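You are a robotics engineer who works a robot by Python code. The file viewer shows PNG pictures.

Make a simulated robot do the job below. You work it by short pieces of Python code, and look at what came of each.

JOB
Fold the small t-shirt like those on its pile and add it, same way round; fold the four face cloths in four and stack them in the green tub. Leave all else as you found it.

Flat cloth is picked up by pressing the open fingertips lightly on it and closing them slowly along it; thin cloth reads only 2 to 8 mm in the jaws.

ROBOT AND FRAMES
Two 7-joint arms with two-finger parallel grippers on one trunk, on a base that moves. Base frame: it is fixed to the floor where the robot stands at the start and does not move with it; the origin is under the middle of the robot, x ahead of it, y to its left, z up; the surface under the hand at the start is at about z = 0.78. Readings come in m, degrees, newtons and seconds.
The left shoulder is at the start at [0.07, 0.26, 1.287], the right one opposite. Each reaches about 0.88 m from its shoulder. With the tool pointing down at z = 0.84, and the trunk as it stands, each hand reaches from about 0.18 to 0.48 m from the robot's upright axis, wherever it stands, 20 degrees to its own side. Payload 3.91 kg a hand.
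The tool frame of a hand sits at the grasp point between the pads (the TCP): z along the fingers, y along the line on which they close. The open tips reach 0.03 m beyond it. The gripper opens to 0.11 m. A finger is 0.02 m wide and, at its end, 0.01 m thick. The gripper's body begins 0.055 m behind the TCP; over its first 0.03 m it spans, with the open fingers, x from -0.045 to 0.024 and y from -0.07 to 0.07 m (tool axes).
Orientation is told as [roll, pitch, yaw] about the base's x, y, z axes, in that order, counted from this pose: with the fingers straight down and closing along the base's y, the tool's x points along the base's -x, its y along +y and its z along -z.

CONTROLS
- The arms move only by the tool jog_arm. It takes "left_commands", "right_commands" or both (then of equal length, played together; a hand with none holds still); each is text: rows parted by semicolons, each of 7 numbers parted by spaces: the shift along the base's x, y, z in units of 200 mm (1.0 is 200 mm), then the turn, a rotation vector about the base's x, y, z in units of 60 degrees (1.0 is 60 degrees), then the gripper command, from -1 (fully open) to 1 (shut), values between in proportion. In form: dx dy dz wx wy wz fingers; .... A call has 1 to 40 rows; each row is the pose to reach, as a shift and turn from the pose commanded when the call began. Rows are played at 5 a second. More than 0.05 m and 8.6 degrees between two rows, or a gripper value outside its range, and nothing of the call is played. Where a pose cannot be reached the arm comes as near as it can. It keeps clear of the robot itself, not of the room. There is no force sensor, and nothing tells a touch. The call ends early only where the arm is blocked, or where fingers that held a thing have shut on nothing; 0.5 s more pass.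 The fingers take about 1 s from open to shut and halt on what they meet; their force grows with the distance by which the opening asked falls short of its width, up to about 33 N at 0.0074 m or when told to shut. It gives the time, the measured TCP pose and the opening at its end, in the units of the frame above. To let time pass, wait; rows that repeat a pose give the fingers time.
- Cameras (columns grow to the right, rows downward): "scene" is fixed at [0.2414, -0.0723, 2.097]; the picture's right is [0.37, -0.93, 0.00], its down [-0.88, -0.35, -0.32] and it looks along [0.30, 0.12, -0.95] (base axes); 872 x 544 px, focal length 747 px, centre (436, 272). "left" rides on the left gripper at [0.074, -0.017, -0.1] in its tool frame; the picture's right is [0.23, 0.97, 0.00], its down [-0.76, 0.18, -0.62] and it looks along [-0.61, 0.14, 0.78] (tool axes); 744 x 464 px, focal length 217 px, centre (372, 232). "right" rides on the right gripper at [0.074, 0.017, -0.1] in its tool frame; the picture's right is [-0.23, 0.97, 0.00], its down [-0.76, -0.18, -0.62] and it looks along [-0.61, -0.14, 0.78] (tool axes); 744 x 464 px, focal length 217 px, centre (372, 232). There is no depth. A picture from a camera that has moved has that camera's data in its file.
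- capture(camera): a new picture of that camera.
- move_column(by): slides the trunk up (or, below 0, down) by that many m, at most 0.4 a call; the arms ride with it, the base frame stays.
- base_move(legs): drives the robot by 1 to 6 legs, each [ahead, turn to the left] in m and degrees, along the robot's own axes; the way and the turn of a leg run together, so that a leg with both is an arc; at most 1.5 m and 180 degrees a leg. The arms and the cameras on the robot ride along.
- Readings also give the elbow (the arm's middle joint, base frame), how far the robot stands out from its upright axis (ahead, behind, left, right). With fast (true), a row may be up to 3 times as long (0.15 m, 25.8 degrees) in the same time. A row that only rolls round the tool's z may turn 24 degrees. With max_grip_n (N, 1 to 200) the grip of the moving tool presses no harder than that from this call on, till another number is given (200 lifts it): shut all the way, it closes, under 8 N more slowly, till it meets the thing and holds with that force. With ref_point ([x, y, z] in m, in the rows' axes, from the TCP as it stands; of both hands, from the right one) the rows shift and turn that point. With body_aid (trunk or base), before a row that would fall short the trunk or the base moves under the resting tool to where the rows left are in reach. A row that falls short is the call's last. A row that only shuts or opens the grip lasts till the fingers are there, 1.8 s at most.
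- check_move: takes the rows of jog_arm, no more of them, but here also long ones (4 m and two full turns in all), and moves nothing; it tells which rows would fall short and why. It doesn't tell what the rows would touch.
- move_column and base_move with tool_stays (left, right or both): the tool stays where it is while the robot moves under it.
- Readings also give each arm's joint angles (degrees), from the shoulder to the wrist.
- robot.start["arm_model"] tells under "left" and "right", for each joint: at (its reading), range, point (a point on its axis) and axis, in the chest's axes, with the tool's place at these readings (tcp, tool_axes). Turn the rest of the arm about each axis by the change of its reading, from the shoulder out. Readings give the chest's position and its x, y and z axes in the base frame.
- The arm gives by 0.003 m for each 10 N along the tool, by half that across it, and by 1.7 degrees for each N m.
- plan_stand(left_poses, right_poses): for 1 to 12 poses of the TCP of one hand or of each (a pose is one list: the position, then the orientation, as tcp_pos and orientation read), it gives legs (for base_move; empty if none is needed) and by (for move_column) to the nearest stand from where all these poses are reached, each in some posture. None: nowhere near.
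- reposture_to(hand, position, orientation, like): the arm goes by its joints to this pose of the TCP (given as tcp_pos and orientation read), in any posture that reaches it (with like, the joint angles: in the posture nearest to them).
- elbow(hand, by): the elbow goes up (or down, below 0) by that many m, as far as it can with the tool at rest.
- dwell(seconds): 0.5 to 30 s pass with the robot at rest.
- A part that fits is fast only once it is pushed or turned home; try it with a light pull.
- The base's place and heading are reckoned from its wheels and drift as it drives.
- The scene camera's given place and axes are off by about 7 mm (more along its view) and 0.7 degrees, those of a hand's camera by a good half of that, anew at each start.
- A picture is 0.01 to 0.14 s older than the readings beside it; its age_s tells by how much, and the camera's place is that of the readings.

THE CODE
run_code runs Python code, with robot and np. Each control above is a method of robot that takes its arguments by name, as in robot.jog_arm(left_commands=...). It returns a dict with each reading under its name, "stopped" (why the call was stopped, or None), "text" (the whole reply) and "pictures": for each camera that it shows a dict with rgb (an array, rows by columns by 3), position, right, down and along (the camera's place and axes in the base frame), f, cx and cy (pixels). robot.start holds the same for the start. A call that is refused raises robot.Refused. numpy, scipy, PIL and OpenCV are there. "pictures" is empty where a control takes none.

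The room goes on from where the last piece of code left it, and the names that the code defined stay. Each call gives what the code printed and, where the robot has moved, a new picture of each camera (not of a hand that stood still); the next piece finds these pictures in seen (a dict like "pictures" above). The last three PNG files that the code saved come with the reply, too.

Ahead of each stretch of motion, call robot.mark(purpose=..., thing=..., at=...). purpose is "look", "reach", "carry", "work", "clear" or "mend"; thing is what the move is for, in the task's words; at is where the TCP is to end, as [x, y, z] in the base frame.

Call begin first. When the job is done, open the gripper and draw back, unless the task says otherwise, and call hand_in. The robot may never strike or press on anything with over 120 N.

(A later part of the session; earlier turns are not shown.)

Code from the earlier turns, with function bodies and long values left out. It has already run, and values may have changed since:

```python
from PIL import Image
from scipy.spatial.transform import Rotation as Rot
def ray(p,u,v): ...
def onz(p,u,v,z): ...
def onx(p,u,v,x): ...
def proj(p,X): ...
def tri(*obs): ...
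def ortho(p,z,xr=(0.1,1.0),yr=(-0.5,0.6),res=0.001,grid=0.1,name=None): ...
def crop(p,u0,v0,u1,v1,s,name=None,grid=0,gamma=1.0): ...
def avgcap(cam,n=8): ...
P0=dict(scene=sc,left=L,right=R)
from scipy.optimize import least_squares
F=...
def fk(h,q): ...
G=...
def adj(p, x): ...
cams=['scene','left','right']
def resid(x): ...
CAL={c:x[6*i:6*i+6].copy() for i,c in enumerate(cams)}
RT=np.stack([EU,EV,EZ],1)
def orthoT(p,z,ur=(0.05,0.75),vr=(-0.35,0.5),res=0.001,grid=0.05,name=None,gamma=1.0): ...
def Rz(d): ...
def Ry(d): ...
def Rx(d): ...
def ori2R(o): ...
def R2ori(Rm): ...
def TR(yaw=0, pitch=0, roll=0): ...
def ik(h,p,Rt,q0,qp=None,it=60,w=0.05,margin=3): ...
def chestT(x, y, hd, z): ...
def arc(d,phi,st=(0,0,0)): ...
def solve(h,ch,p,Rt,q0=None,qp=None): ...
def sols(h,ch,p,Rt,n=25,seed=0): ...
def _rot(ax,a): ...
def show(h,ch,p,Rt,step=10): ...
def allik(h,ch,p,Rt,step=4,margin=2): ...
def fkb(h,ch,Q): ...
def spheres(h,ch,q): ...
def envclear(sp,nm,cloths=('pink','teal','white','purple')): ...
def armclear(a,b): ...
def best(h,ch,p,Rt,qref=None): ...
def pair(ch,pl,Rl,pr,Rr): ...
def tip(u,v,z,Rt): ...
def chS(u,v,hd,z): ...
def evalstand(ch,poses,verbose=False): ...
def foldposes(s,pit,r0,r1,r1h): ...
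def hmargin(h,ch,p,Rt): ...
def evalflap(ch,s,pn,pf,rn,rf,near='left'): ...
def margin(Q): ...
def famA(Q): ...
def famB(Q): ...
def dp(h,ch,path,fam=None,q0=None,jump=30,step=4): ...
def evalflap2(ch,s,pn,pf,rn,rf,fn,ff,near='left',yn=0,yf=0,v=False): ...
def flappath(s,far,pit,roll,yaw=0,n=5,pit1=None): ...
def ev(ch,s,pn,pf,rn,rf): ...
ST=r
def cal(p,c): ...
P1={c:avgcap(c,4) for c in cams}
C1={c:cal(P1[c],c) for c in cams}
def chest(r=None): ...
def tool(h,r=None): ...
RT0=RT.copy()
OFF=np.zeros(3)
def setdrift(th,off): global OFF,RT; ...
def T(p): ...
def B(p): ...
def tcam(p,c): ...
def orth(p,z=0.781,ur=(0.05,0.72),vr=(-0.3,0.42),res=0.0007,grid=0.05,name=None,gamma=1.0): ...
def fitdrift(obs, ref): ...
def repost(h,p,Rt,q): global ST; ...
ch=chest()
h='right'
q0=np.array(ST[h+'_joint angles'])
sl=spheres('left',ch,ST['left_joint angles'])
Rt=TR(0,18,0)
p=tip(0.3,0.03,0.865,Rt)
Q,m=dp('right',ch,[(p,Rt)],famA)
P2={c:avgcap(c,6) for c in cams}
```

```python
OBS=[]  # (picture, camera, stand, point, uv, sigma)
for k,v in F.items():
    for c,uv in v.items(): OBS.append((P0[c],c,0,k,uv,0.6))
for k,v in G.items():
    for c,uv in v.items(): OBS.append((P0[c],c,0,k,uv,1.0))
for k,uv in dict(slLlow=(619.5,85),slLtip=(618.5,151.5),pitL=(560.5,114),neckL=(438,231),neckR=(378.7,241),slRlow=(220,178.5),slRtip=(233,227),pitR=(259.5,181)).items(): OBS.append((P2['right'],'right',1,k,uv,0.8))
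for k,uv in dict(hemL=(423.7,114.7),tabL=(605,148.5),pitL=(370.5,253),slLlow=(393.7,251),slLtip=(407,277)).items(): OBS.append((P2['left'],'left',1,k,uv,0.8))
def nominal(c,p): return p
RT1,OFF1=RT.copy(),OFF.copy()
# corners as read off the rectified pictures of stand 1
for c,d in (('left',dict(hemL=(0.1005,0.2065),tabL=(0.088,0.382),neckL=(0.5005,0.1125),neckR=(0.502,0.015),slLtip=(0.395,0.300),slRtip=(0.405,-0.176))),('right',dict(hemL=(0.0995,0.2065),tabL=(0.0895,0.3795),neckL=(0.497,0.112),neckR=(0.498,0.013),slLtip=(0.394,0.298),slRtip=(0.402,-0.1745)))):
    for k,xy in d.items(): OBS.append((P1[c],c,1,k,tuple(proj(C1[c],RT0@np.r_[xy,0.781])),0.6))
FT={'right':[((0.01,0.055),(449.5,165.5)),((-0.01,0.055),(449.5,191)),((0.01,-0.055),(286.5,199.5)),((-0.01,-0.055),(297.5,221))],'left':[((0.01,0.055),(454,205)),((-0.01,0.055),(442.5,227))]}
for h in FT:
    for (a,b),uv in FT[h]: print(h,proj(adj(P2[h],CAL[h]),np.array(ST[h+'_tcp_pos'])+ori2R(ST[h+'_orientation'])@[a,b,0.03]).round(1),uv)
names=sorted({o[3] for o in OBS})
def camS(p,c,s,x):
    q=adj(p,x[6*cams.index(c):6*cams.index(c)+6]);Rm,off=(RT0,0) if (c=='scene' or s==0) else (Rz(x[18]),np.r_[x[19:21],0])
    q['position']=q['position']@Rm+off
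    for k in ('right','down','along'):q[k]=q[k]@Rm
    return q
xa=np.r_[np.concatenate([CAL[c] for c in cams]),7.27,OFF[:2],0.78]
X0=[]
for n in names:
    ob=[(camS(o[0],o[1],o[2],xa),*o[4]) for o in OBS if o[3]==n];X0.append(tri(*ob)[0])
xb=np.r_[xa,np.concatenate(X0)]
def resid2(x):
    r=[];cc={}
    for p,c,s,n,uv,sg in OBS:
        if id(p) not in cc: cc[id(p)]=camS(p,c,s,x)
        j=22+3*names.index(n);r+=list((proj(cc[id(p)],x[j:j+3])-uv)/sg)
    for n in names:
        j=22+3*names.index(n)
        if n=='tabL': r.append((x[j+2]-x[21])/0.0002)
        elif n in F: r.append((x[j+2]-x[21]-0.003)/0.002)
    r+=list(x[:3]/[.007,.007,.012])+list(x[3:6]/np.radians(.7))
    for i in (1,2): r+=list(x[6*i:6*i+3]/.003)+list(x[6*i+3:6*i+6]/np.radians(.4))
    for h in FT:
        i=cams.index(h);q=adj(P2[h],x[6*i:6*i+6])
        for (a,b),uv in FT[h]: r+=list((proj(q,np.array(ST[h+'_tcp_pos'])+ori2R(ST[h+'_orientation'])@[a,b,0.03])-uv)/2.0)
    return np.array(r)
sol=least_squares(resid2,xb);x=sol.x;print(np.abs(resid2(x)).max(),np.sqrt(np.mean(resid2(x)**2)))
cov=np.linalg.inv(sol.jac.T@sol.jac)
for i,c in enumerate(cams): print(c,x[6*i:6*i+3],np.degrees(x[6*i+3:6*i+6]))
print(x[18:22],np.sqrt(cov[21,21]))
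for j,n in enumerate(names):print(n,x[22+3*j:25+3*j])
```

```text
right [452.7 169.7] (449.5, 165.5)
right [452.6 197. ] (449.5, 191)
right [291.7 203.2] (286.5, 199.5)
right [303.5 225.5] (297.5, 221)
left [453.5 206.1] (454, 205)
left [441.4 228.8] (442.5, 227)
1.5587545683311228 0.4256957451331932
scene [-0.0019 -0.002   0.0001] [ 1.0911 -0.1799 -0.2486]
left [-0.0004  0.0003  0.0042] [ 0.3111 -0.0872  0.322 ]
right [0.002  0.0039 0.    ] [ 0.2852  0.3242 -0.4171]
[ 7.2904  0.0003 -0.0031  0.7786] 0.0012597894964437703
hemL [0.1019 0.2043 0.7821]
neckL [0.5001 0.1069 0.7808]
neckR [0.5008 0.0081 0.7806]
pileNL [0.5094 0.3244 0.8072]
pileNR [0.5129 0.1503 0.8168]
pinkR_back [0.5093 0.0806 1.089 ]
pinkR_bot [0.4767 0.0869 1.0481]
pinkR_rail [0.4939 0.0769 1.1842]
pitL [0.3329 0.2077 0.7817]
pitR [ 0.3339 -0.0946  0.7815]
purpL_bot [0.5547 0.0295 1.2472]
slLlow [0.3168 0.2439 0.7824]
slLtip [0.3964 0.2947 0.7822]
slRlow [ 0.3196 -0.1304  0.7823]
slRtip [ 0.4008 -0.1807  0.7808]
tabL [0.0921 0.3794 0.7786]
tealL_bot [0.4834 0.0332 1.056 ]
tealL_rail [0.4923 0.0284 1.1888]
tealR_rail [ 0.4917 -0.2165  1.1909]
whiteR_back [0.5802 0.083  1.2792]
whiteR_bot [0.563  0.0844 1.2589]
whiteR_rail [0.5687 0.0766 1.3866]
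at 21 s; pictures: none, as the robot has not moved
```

```python
from scipy.interpolate import CubicSpline, PchipInterpolator
CAL={c:x[6*i:6*i+6].copy() for i,c in enumerate(cams)};setdrift(x[18],np.r_[x[19:21],0]);ZT=0.779
HANDS=('left','right')
CMD={}
def sync(hs=HANDS):
    for h in hs:
        p,Rt=tool(h);CMD[h]=(p,Rt,CMD[h][2] if h in CMD else 0.11)
sync()
def W(u,v,z,yaw=0,pitch=0,roll=0,g=None,Rt=None):
    # waypoint given by the middle of the fingertips
    Rt=TR(yaw,pitch,roll) if Rt is None else Rt
    return (tip(u,v,z,Rt),Rt,g)
def tipof(w): return w[0]+w[1][:,2]*0.03
def curve(start,wps,ns,ease=(1,1)):
    # smooth path through waypoints; ns rows for each stretch
    pts=[start]+list(wps);t=np.r_[0,np.cumsum(ns)].astype(float)
    gs=[start[2]]
    for w in wps: gs.append(gs[-1] if w[2] is None else w[2])
    Rs=[w[1] for w in pts];Rm=Rs[len(Rs)//2]
    Y=np.c_[[tipof(w) for w in pts],[Rot.from_matrix(a@Rm.T).as_rotvec() for a in Rs]]
    d=PchipInterpolator(t,Y).derivative()(t)
    d[0]=0 if ease[0] else (Y[1]-Y[0])/(t[1]-t[0]); d[-1]=0 if ease[1] else (Y[-1]-Y[-2])/(t[-1]-t[-2])
    from scipy.interpolate import CubicHermiteSpline
    tt=np.arange(1,t[-1]+1);Z=CubicHermiteSpline(t,Y,d)(tt);gg=np.interp(tt,t,gs)
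    out=[]
    for z,g in zip(Z,gg):
        Rt=Rot.from_rotvec(z[3:]).as_matrix()@Rm;out.append((z[:3]-Rt[:,2]*0.03,Rt,float(g)))
    return out
def line(start,w,n): return curve(start,[w],[n],(0,0))
def rows(h,path):
    p0,R0_,_=CMD[h];o=[]
    for p,Rt,g in path:
        d=RT@(p-p0)/0.2;w=RT@Rot.from_matrix(Rt@R0_.T).as_rotvec()/np.radians(60)
        o.append(' '.join(f'{a:.5f}' for a in np.r_[d,w,np.clip(1-2*g/0.11,-1,1)]))
    return '; '.join(o)
def pad(paths):
    n=max(len(p) for p in paths.values());return {h:p+[p[-1]]*(n-len(p)) for h,p in paths.items()}
CLOTHS=['pink','teal','white','purple']
def check(left=None,right=None,v=False,robotcheck=True,ch=None,q0=None):
    paths=pad({h:p for h,p in (('left',left),('right',right)) if p});ch=chest() if ch is None else ch;Qs={};n=len(next(iter(paths.values())))
    for h in HANDS:
        qs=np.array(ST[h+'_joint angles'] if q0 is None else q0[h])
        if h not in paths: Qs[h]=[qs]*n;continue
        P=[CMD[h]]+paths[h] if q0 is None else paths[h][:1]+paths[h]
        dpos=max(np.linalg.norm(a[0]-b[0]) for a,b in zip(P,P[1:]));drot=max(np.degrees(Rot.from_matrix(a[1]@b[1].T).magnitude()) for a,b in zip(P,P[1:]))
        Q,m=dp(h,ch,[w[:2] for w in P],lambda Q:np.abs(Q-qs).max(1)<(15 if q0 is None else 50),qs,step=2)
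        if Q is None: print(h,'no path at row',-m-1);Qs[h]=None;continue
        Qs[h]=Q[1:];ec=[envclear(*spheres(h,ch,q),CLOTHS)+(i,) for i,q in enumerate(Q[1:])]
        print(h,n,'rows, step',round(dpos,3),round(drot,1),'margin',round(m),'env',min(ec),'end',Q[-1].round(0))
        if v:print(Q.round(0))
    if all(q is not None for q in Qs.values()):
        print('arms',min(armclear(spheres('left',ch,a),spheres('right',ch,b))+(i,) for i,(a,b) in enumerate(zip(Qs['left'],Qs['right']))))
    if robotcheck:
        k=int(np.ceil(n/40));idx=sorted(set(list(range(k-1,n,k))+[n-1]))[-40:]
        print(robot.check_move(**{h+'_commands':rows(h,[p[i] for i in idx]) for h,p in paths.items()})['text'])
    return Qs
def go(left=None,right=None,**kw):
    global ST
    paths=pad({h:p for h,p in (('left',left),('right',right)) if p})
    r=robot.jog_arm(**{h+'_commands':rows(h,p) for h,p in paths.items()},**kw);ST=r
    for h,p in paths.items(): CMD[h]=p[-1]
    if r['stopped']: print('STOPPED',r['stopped'],'\n',r['text'])
    for h in paths:
        p,Rt=tool(h);print(h,'tip',tipof((p,Rt)),'err mm',((p-CMD[h][0])*1000).round(1),'deg',np.degrees(Rot.from_matrix(Rt@CMD[h][1].T).as_rotvec()).round(1),'gap',r[h+'_finger_gap'],r[h+'_joint angles'])
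    print('t',r['clock'],'chest z',r['chest position'][2])
    return r
def mark(purpose,thing,w): robot.mark(purpose=purpose,thing=thing,at=B(w[0]).round(3).tolist())
PL,PR=10,12
aL=curve(CMD['left'],[W(0.128,0.178,0.80,0,PL,0,0.042)],[9])
aR=curve(CMD['right'],[W(0.37,0.2,0.84,0,14,0,0.06),W(0.378,0.2495,0.80,0,PR,0,0.045)],[6,3])
def foldL(s,vb,ve,u,hh,pit,roll,start,n=12,z1=0.792):
    wps=[]
    for k in (0.25,0.5,0.75,1):
        a=np.pi*k;v=vb+(ve-vb)*((1-np.cos(a))/2*0.5+0.5*k)
        wps.append(W(u,v,0.783+(z1-0.783)*k+hh*np.sin(a),0,pit,roll*s*k,0))
    return curve(start,wps,[n//4]*4)
fL=foldL(1,0.158,0.112,0.128,0.028,PL,30,W(0.128,0.158,0.781,0,PL,0,0));fR=foldL(1,0.228,0.045,0.378,0.07,PR,30,W(0.378,0.228,0.781,0,PR,0,0))
_=check(aL+line(aL[-1],W(0.128,0.158,0.781,0,PL,0,0),2)+fL,aR+line(aR[-1],W(0.378,0.228,0.781,0,PR,0,0),2)+fR)
```

```text
left 23 rows, step 0.014 3.1 margin 14 env (0.05, 'table', 'body', 22) end [  24.   -4.  -96.   79.    2. -101.   54.]
right 23 rows, step 0.042 3.1 margin 15 env (0.049, 'table', 'body', 22) end [  0.  -2.  17.  88. -46. -57.  64.]
arms (0.042, 'body', 'cam', 1)
every row is in reach
at 21 s; pictures: scene
```

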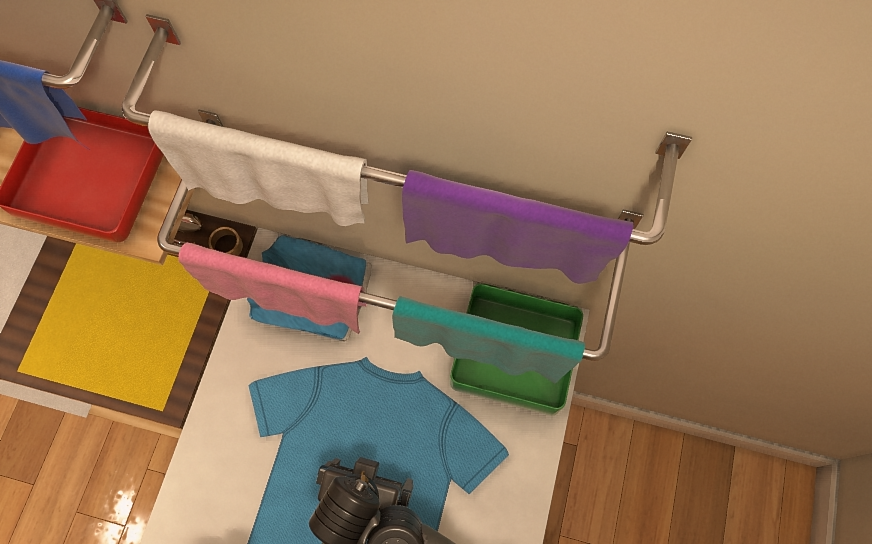

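```python
aL=curve(CMD['left'],[W(0.128,0.178,0.791,0,PL,0,0.042)],[10])
aR=curve(CMD['right'],[W(0.365,0.2,0.835,0,14,0,0.06),W(0.378,0.2495,0.792,0,PR,0,0.045)],[6,4])
mark('reach','small t-shirt',aL[-1])
r=go(aL,aR)
```

```text
left tip [0.1285 0.1777 0.7907] err mm [ 0.4 -0.2 -0.3] deg [-0.1 -0.1 -0.2] gap 0.042 [-0.6, 2.9, -42.0, 95.6, -3.2, -83.2, 12.0]
right tip [0.3775 0.2499 0.7919] err mm [-0.4  0.5 -0. ] deg [-0.1  0.2 -0.4] gap 0.045 [36.1, -11.5, -33.6, 38.3, -0.2, -70.0, 67.9]
t 23.1 chest z 1.4
at 23 s; pictures: scene, right, left
```

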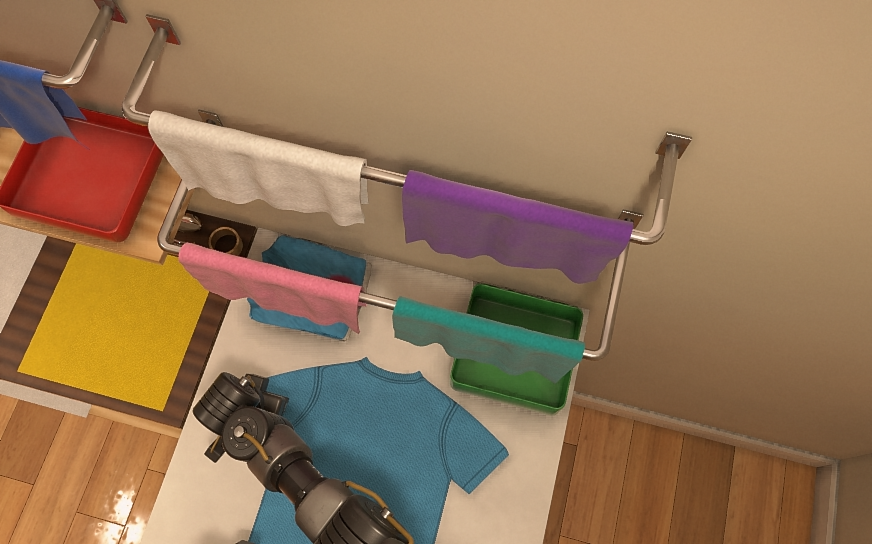

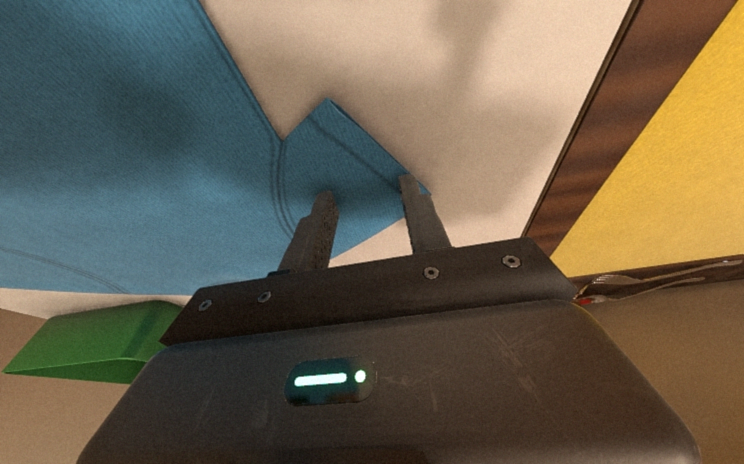

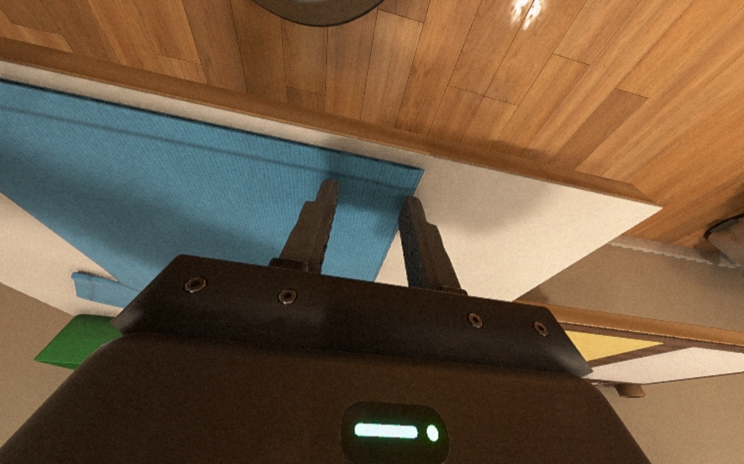

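```python
pL=curve(CMD['left'],[W(0.128,0.175,0.7805,0,PL,0)],[3]);pR=curve(CMD['right'],[W(0.378,0.2465,0.7808,0,PR,0)],[3])
mark('reach','small t-shirt',pL[-1])
r=go(pL,pR)
def zoom(name='z.png',box=(270,130,490,290),s=3,gamma=0.7,hs=HANDS):
    ims=[crop(robot.capture(camera=h)['pictures'][h],*box,s,gamma=gamma) for h in hs]
    Image.fromarray(np.hstack(ims)).save(name)
zoom()
```

```text
left tip [0.1281 0.1753 0.7839] err mm [-0.1  0.4  3.4] deg [-0.2 -0.3 -0.1] gap 0.0418 [-0.4, 2.9, -42.6, 94.1, -2.9, -81.7, 12.3]
right tip [0.3772 0.2477 0.7835] err mm [-0.8  1.2  2.7] deg [ 0.1 -0.  -0.4] gap 0.0449 [36.5, -11.9, -33.5, 35.3, 0.0, -67.4, 67.9]
t 24.0 chest z 1.4003
at 24 s; pictures: scene, right, left, z.png
```

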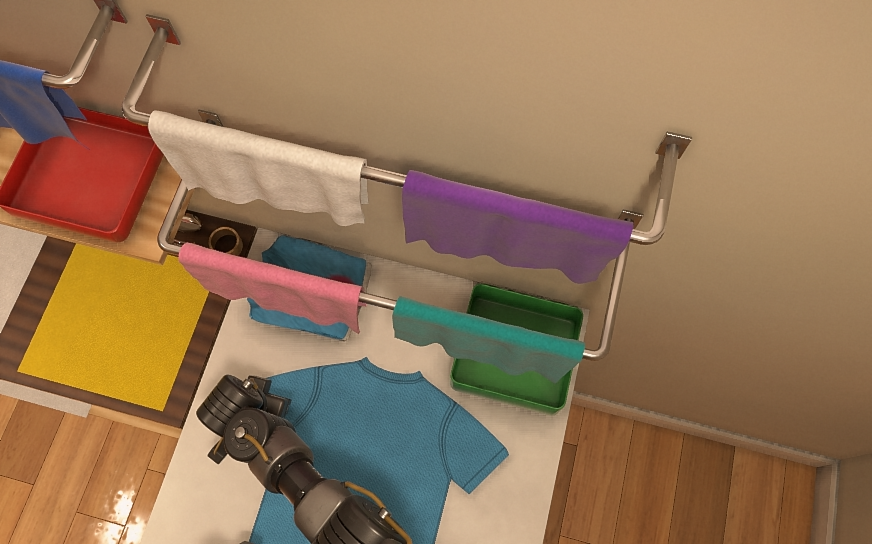

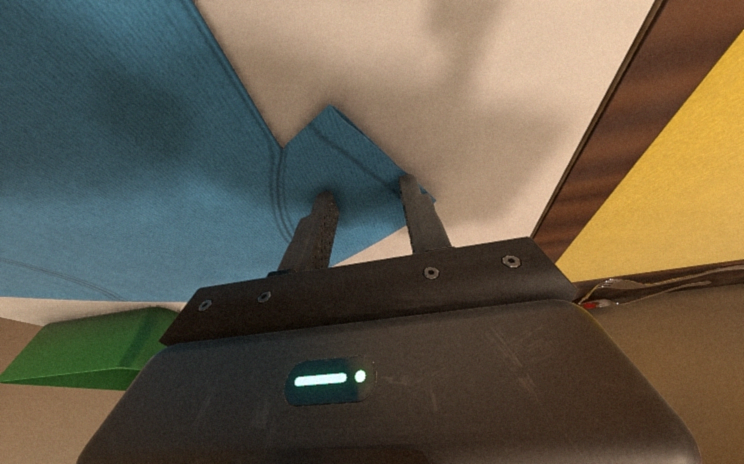

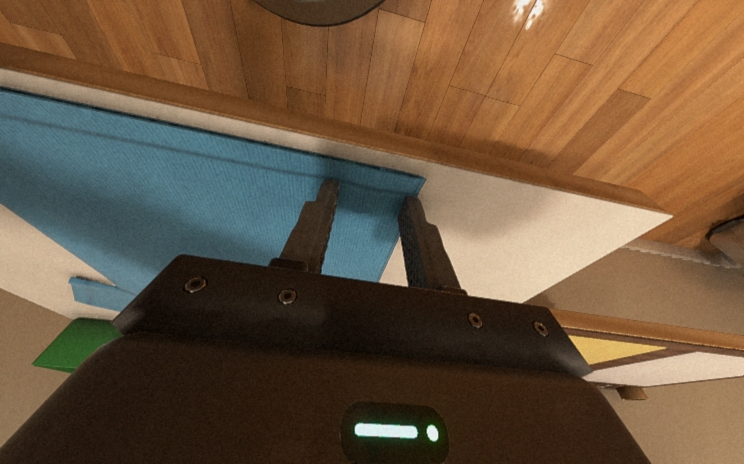

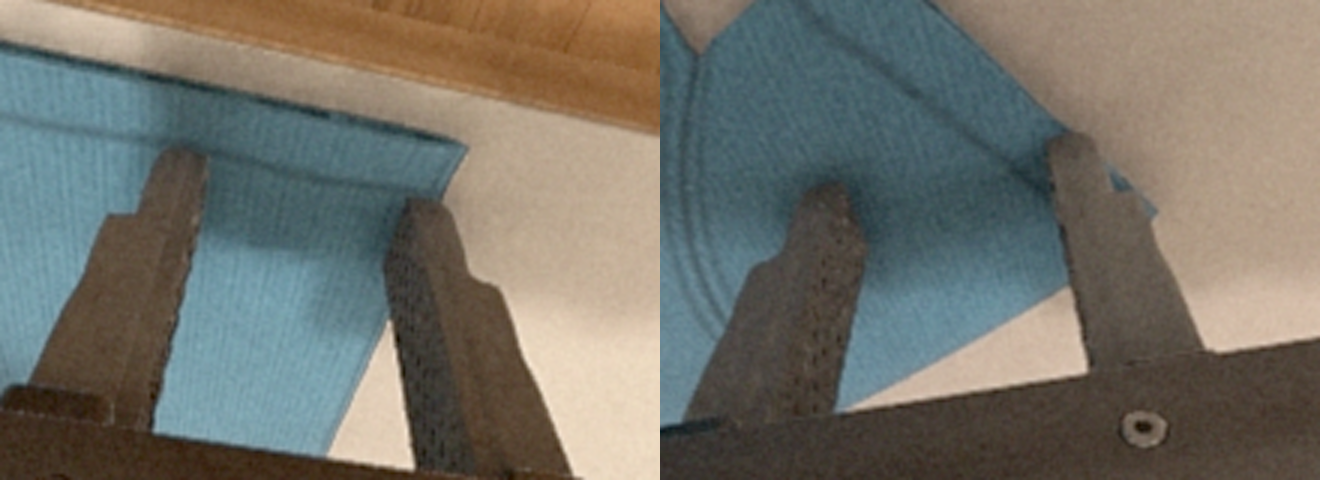

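```python
cL=line(CMD['left'],W(0.128,0.1555,0.7817,0,PL,0,0.0),6);cR=line(CMD['right'],W(0.378,0.2255,0.7815,0,PR,0,0.0),6)
mark('work','small t-shirt',cL[-1])
r=go(cL+[cL[-1]],cR+[cR[-1]]);zoom()
```

```text
left tip [0.1291 0.1565 0.7841] err mm [1.1 1.1 2.4] deg [-0.2 -0.   0.3] gap 0.0032 [0.7, 2.8, -47.0, 93.5, -0.7, -82.2, 14.9]
right tip [0.3777 0.2273 0.7835] err mm [-0.2  1.9  2.1] deg [ 0.   0.3 -0.4] gap 0.0041 [32.4, -8.5, -33.3, 44.6, -0.4, -71.7, 67.1]
t 25.6 chest z 1.4
at 26 s; pictures: scene, right, left, z.png
```

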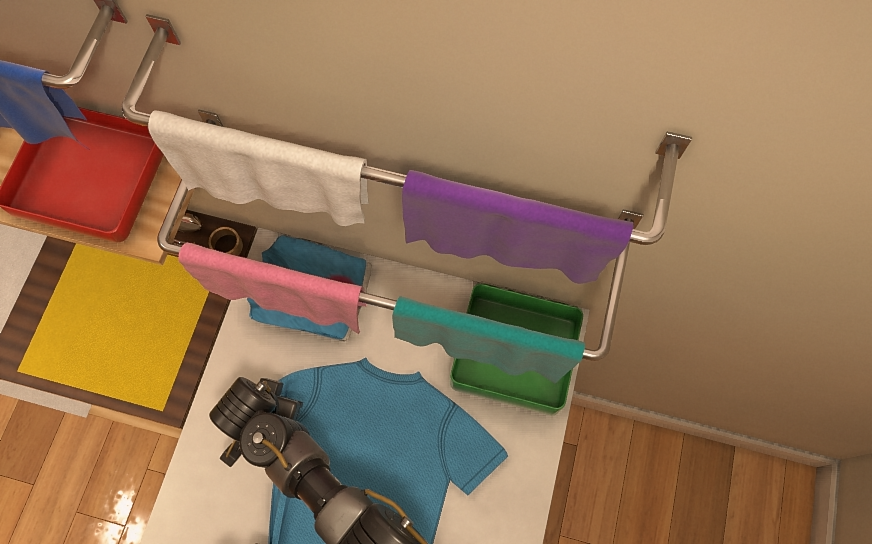

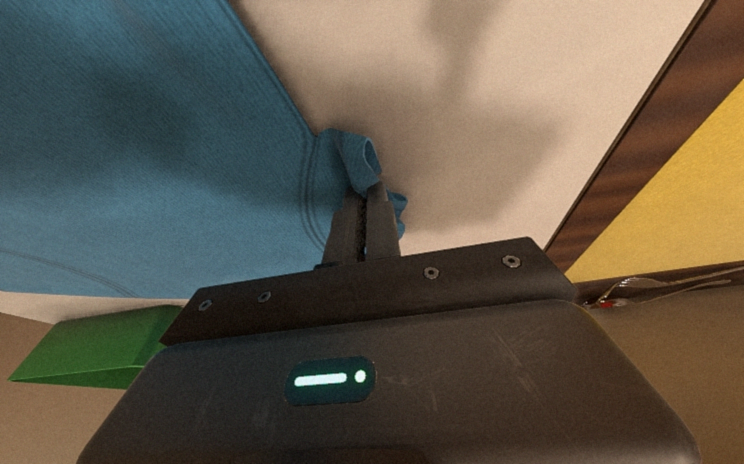

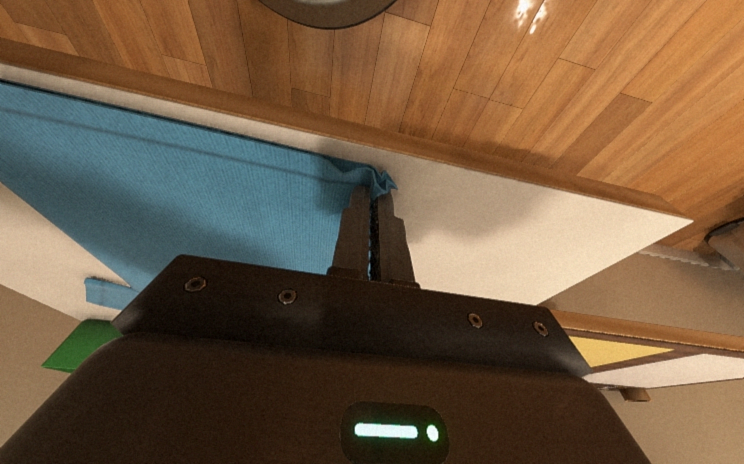

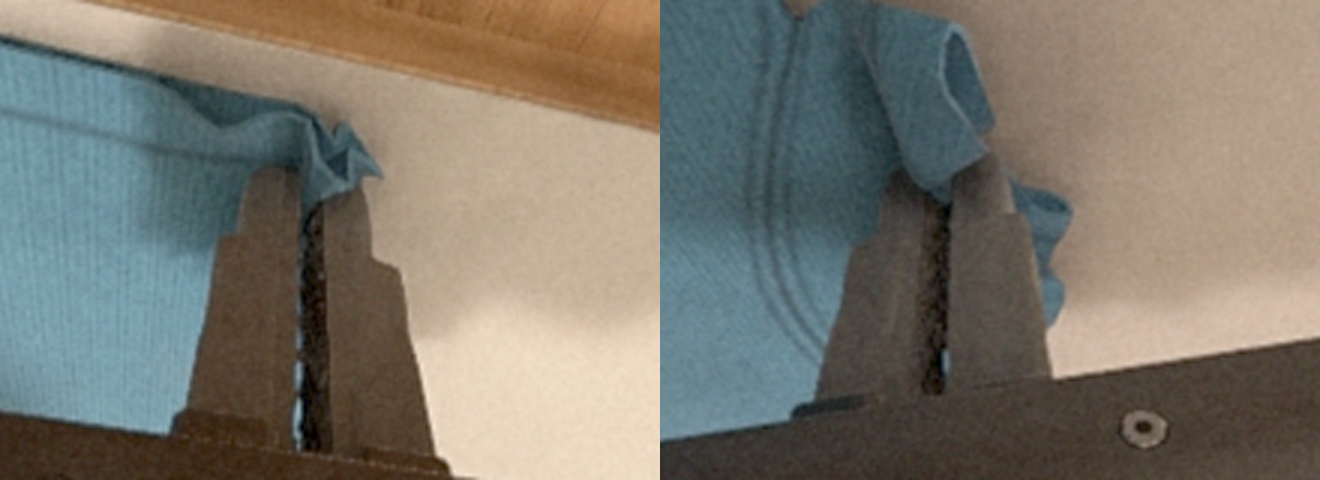

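```python
fL=foldL(1,0.1555,0.108,0.128,0.03,PL,30,CMD['left'],n=12,z1=0.795);fR=foldL(1,0.2255,0.047,0.378,0.068,PR,30,CMD['right'],n=12,z1=0.797)
mark('work','small t-shirt',fR[-1])
r=go(fL,fR);zoom()
```

```text
left tip [0.1283 0.1084 0.7952] err mm [0.3 0.4 0.2] deg [-0.1  0.1  0. ] gap 0.0031 [24.4, -4.5, -98.3, 78.8, 9.0, -101.9, 49.2]
right tip [0.3777 0.0471 0.7969] err mm [-0.2  0.2 -0. ] deg [-0.2  0.3 -0.1] gap 0.0039 [0.1, 1.0, 13.4, 88.5, -47.1, -56.7, 70.2]
t 28.9 chest z 1.3998
at 29 s; pictures: scene, right, left, z.png
```

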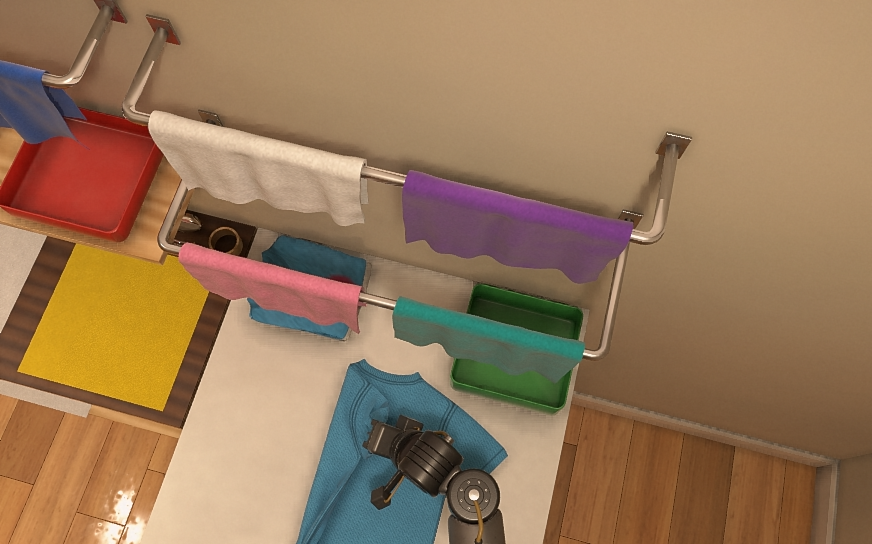

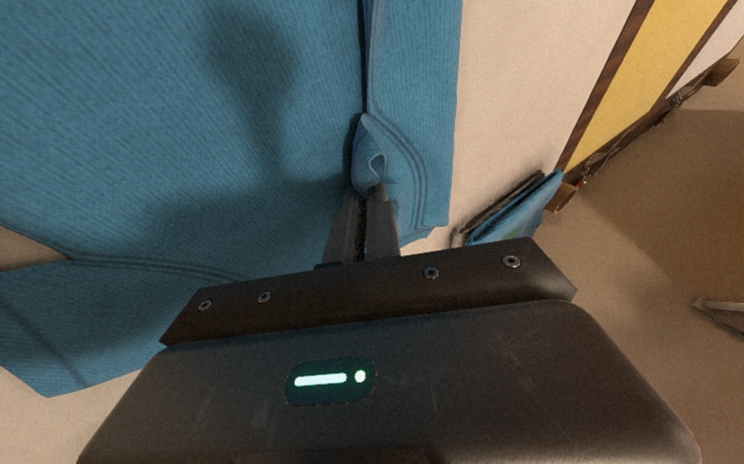

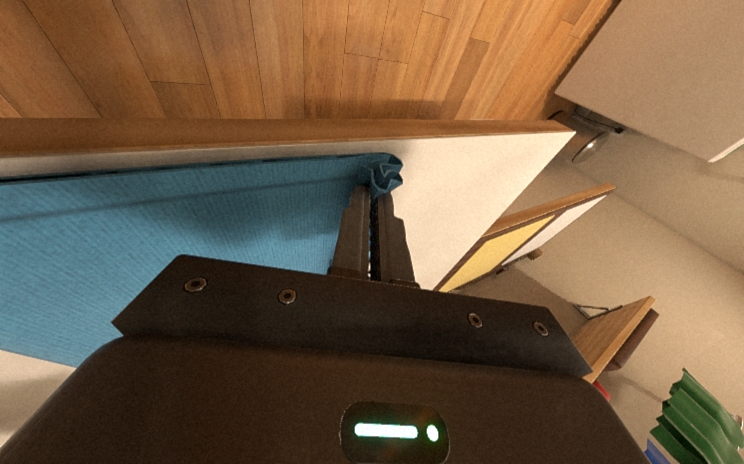

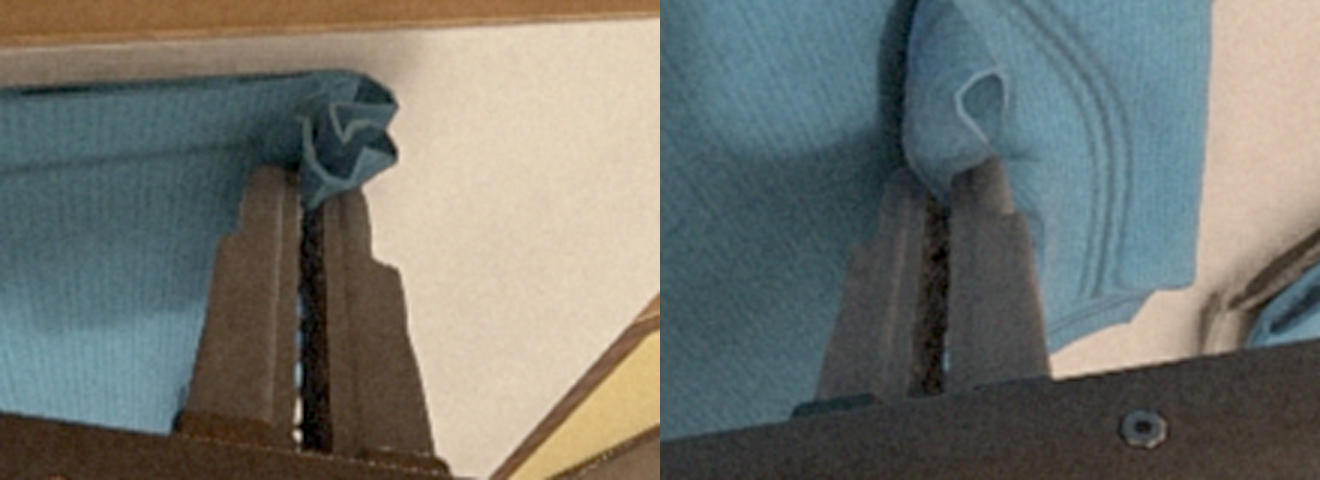

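```python
def view(c,z=0.785,name='a.png',n=3,**kw):
    p=avgcap(c,n);q=tcam(p,c);orth(q,z,name=name,**kw);return q
q=view('scene',0.787,'a.png',ur=(0.1,0.55),vr=(-0.22,0.3),res=0.0005,gamma=0.8)
q=view('left',0.785,'b.png',ur=(0.05,0.35),vr=(-0.15,0.25),res=0.0004,gamma=0.8)
q=view('right',0.787,'c.png',ur=(0.15,0.55),vr=(-0.2,0.25),res=0.0005,gamma=0.8)
```

```text
at 29 s; pictures: a.png, b.png, c.png
```

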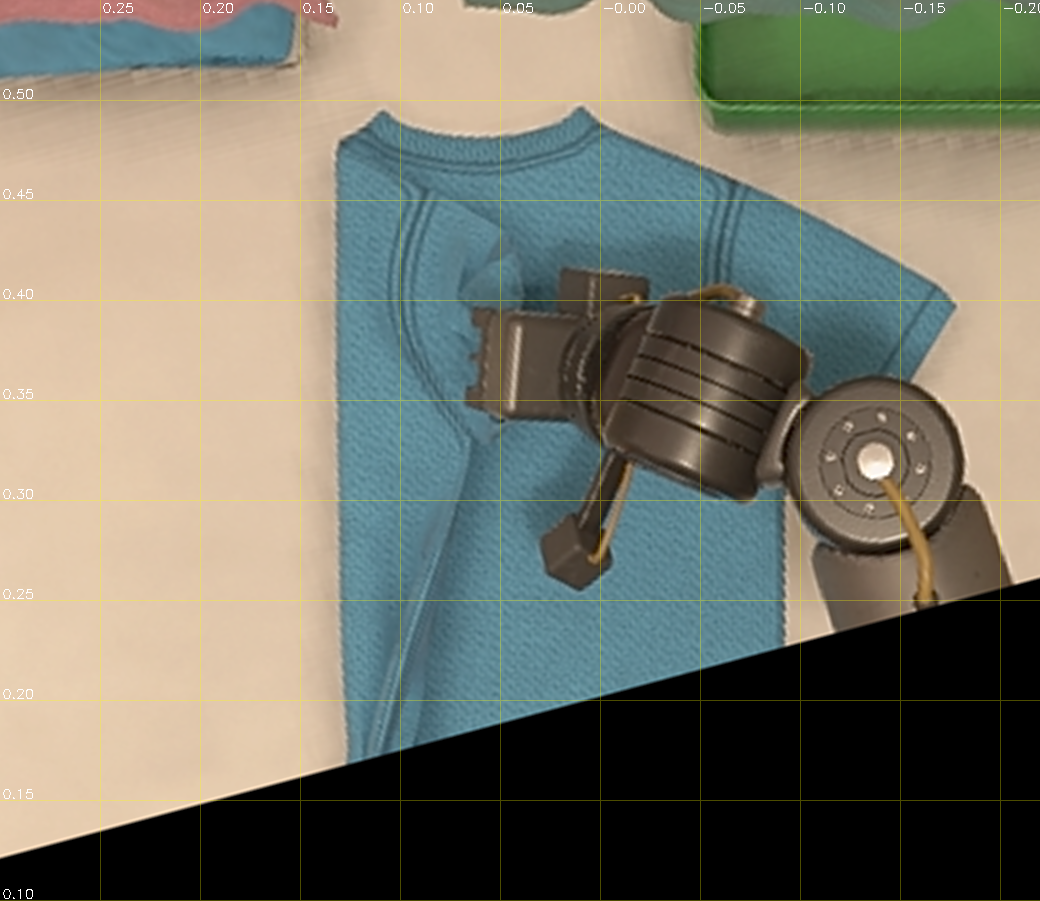

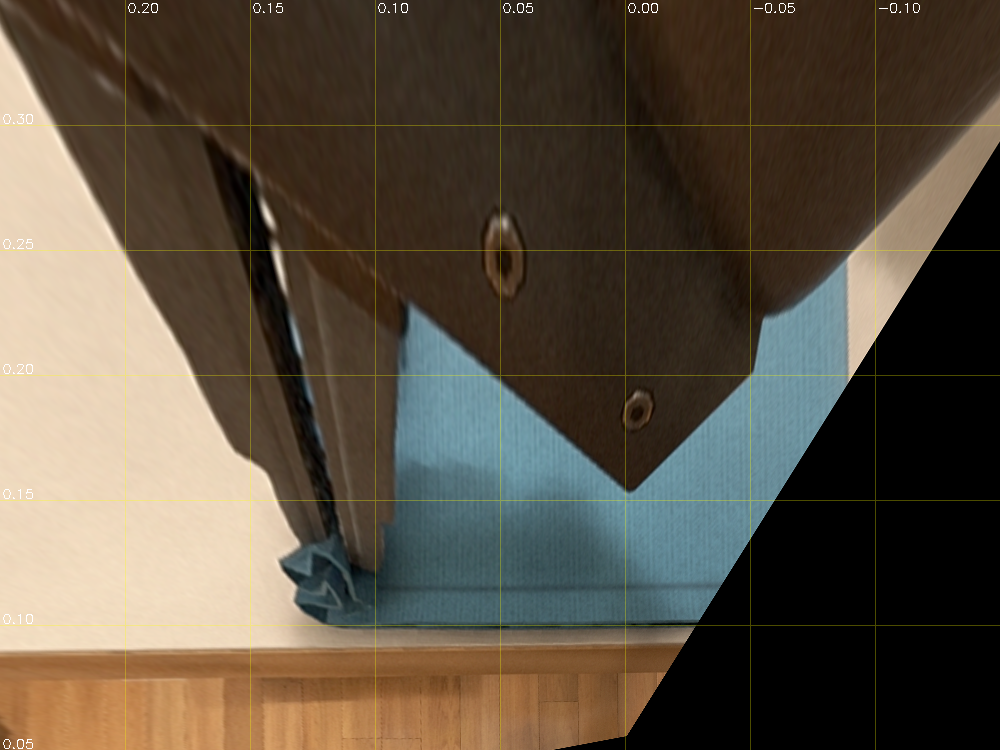

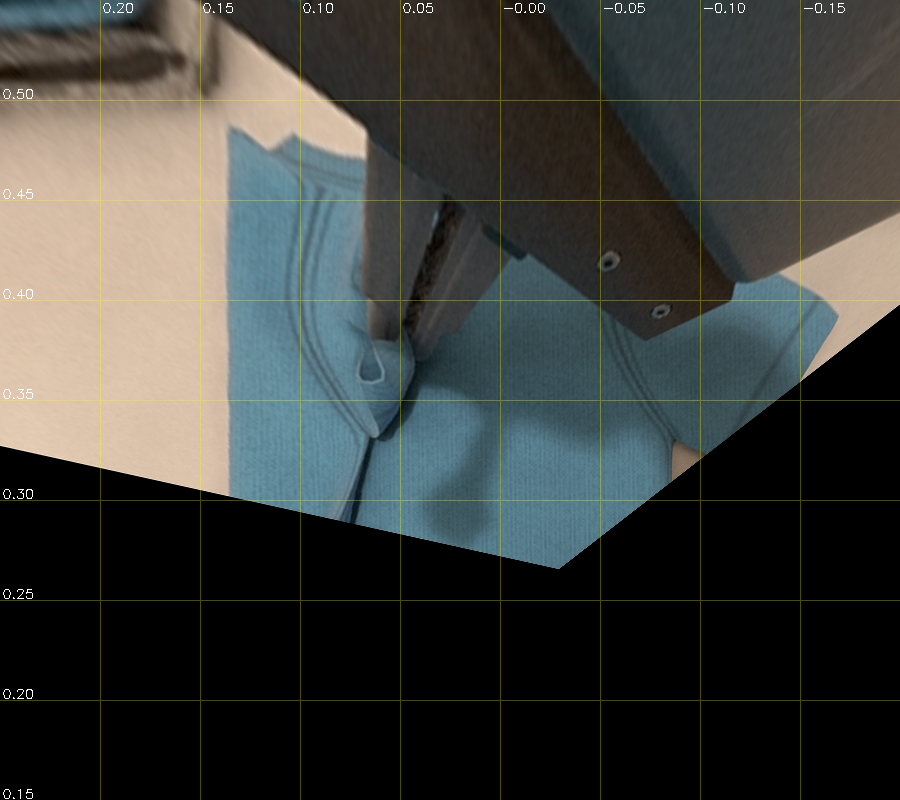

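```python
oL=curve(CMD['left'],[W(0.128,0.09,0.798,0,PL,22,0.03),W(0.128,0.045,0.798,0,PL,8,0.042),W(0.128,0.0,0.84,0,PL,0,0.042)],[3,3,4])
oR=curve(CMD['right'],[W(0.378,0.03,0.80,0,PR,22,0.03),W(0.378,-0.02,0.80,0,PR,8,0.045),W(0.378,-0.07,0.84,0,PR,0,0.045)],[3,3,4])
_=check(oL,oR,robotcheck=False)
mark('clear','small t-shirt',oR[-1])
r=go(oL,oR)
q=view('scene',0.787,'a.png',ur=(0.1,0.55),vr=(-0.22,0.3),res=0.0005,gamma=0.8)
```

```text
left 10 rows, step 0.02 5.4 margin 13 env (0.055, 'table', 'body', 0) end [  8.  -5. -73.  93.   1. -93.  40.]
right 10 rows, step 0.02 5.4 margin 22 env (0.057, 'table', 'body', 0) end [ -3.   4.   7. 105. -23. -92.  50.]
arms (0.084, 'body', 'fore', 9)
left tip [ 0.1277 -0.      0.8404] err mm [-0.3  0.   0.5] deg [-0.1  0.1  0.1] gap 0.0422 [8.6, -5.2, -75.0, 93.2, 6.6, -93.0, 35.7]
right tip [ 0.3773 -0.0697  0.8396] err mm [-0.5  0.1 -0.3] deg [ 0.3  0.4 -0. ] gap 0.0454 [-1.0, 1.2, 14.6, 103.9, -45.0, -92.9, 63.6]
t 31.3 chest z 1.3998
at 31 s; pictures: scene, right, left, a.png
```

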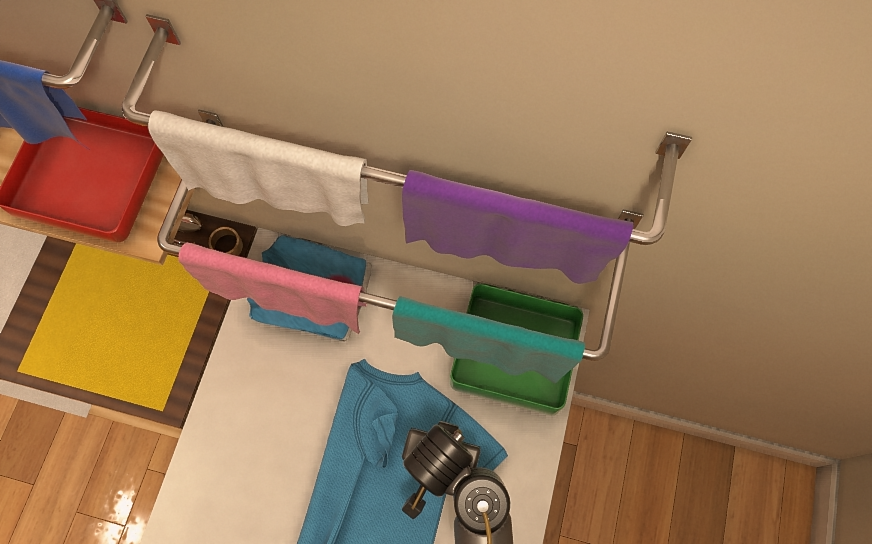

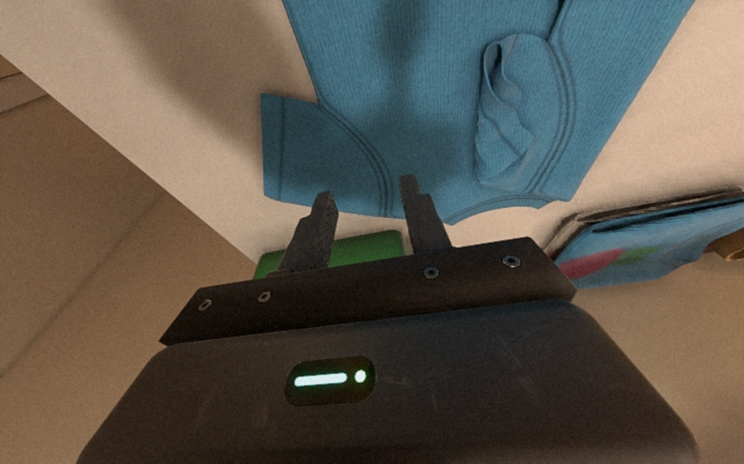

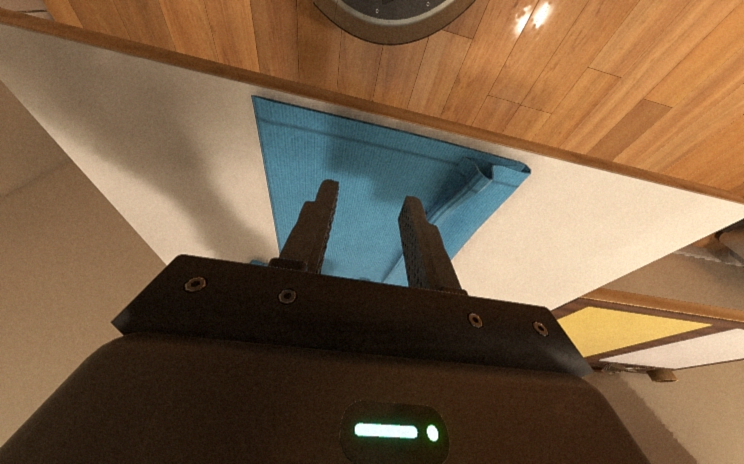

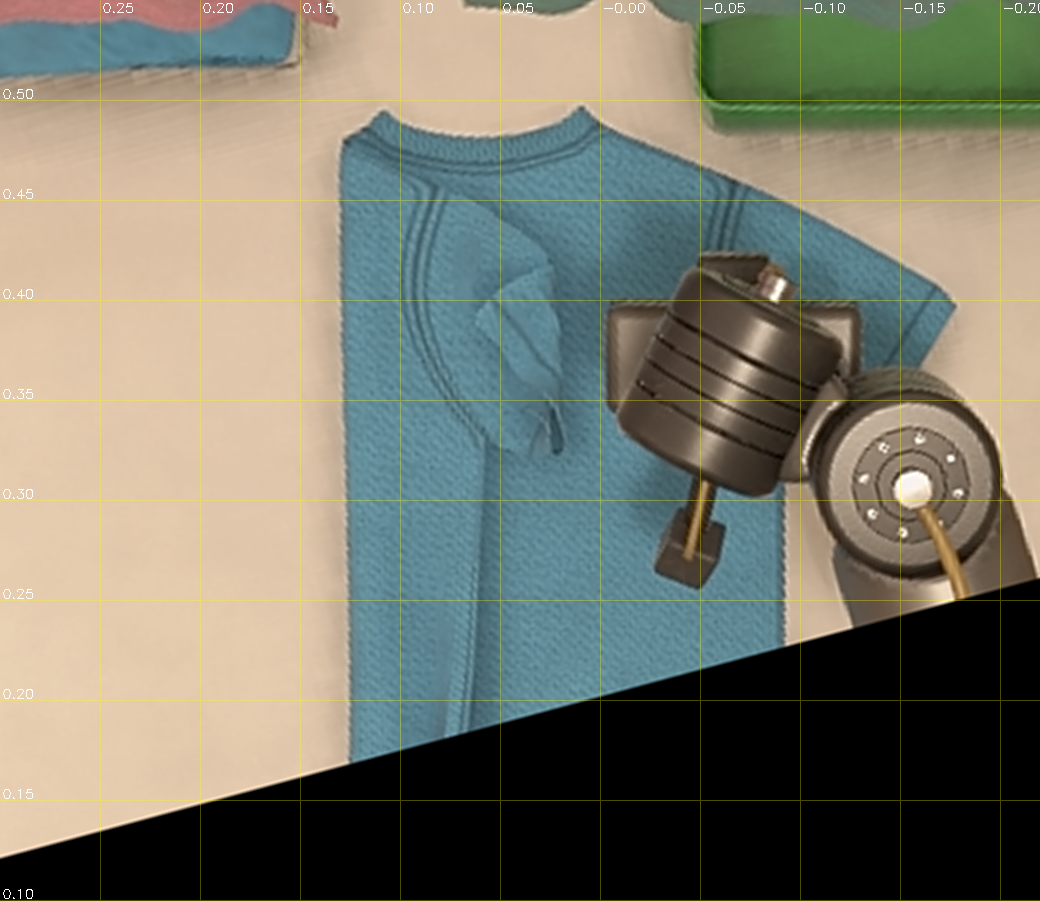

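```python
P3={c:avgcap(c,6) for c in HANDS};C3={c:tcam(P3[c],c) for c in HANDS}
crop(P3['left'],380,120,560,290,6,'a.png',gamma=0.7)
crop(P3['right'],450,0,744,300,4,'b.png',gamma=0.7)
_=orth(C3['left'],0.783,ur=(0.05,0.3),vr=(-0.15,0.2),res=0.0004,name='c.png',gamma=0.8)
```

```text
at 31 s; pictures: a.png, b.png, c.png
```

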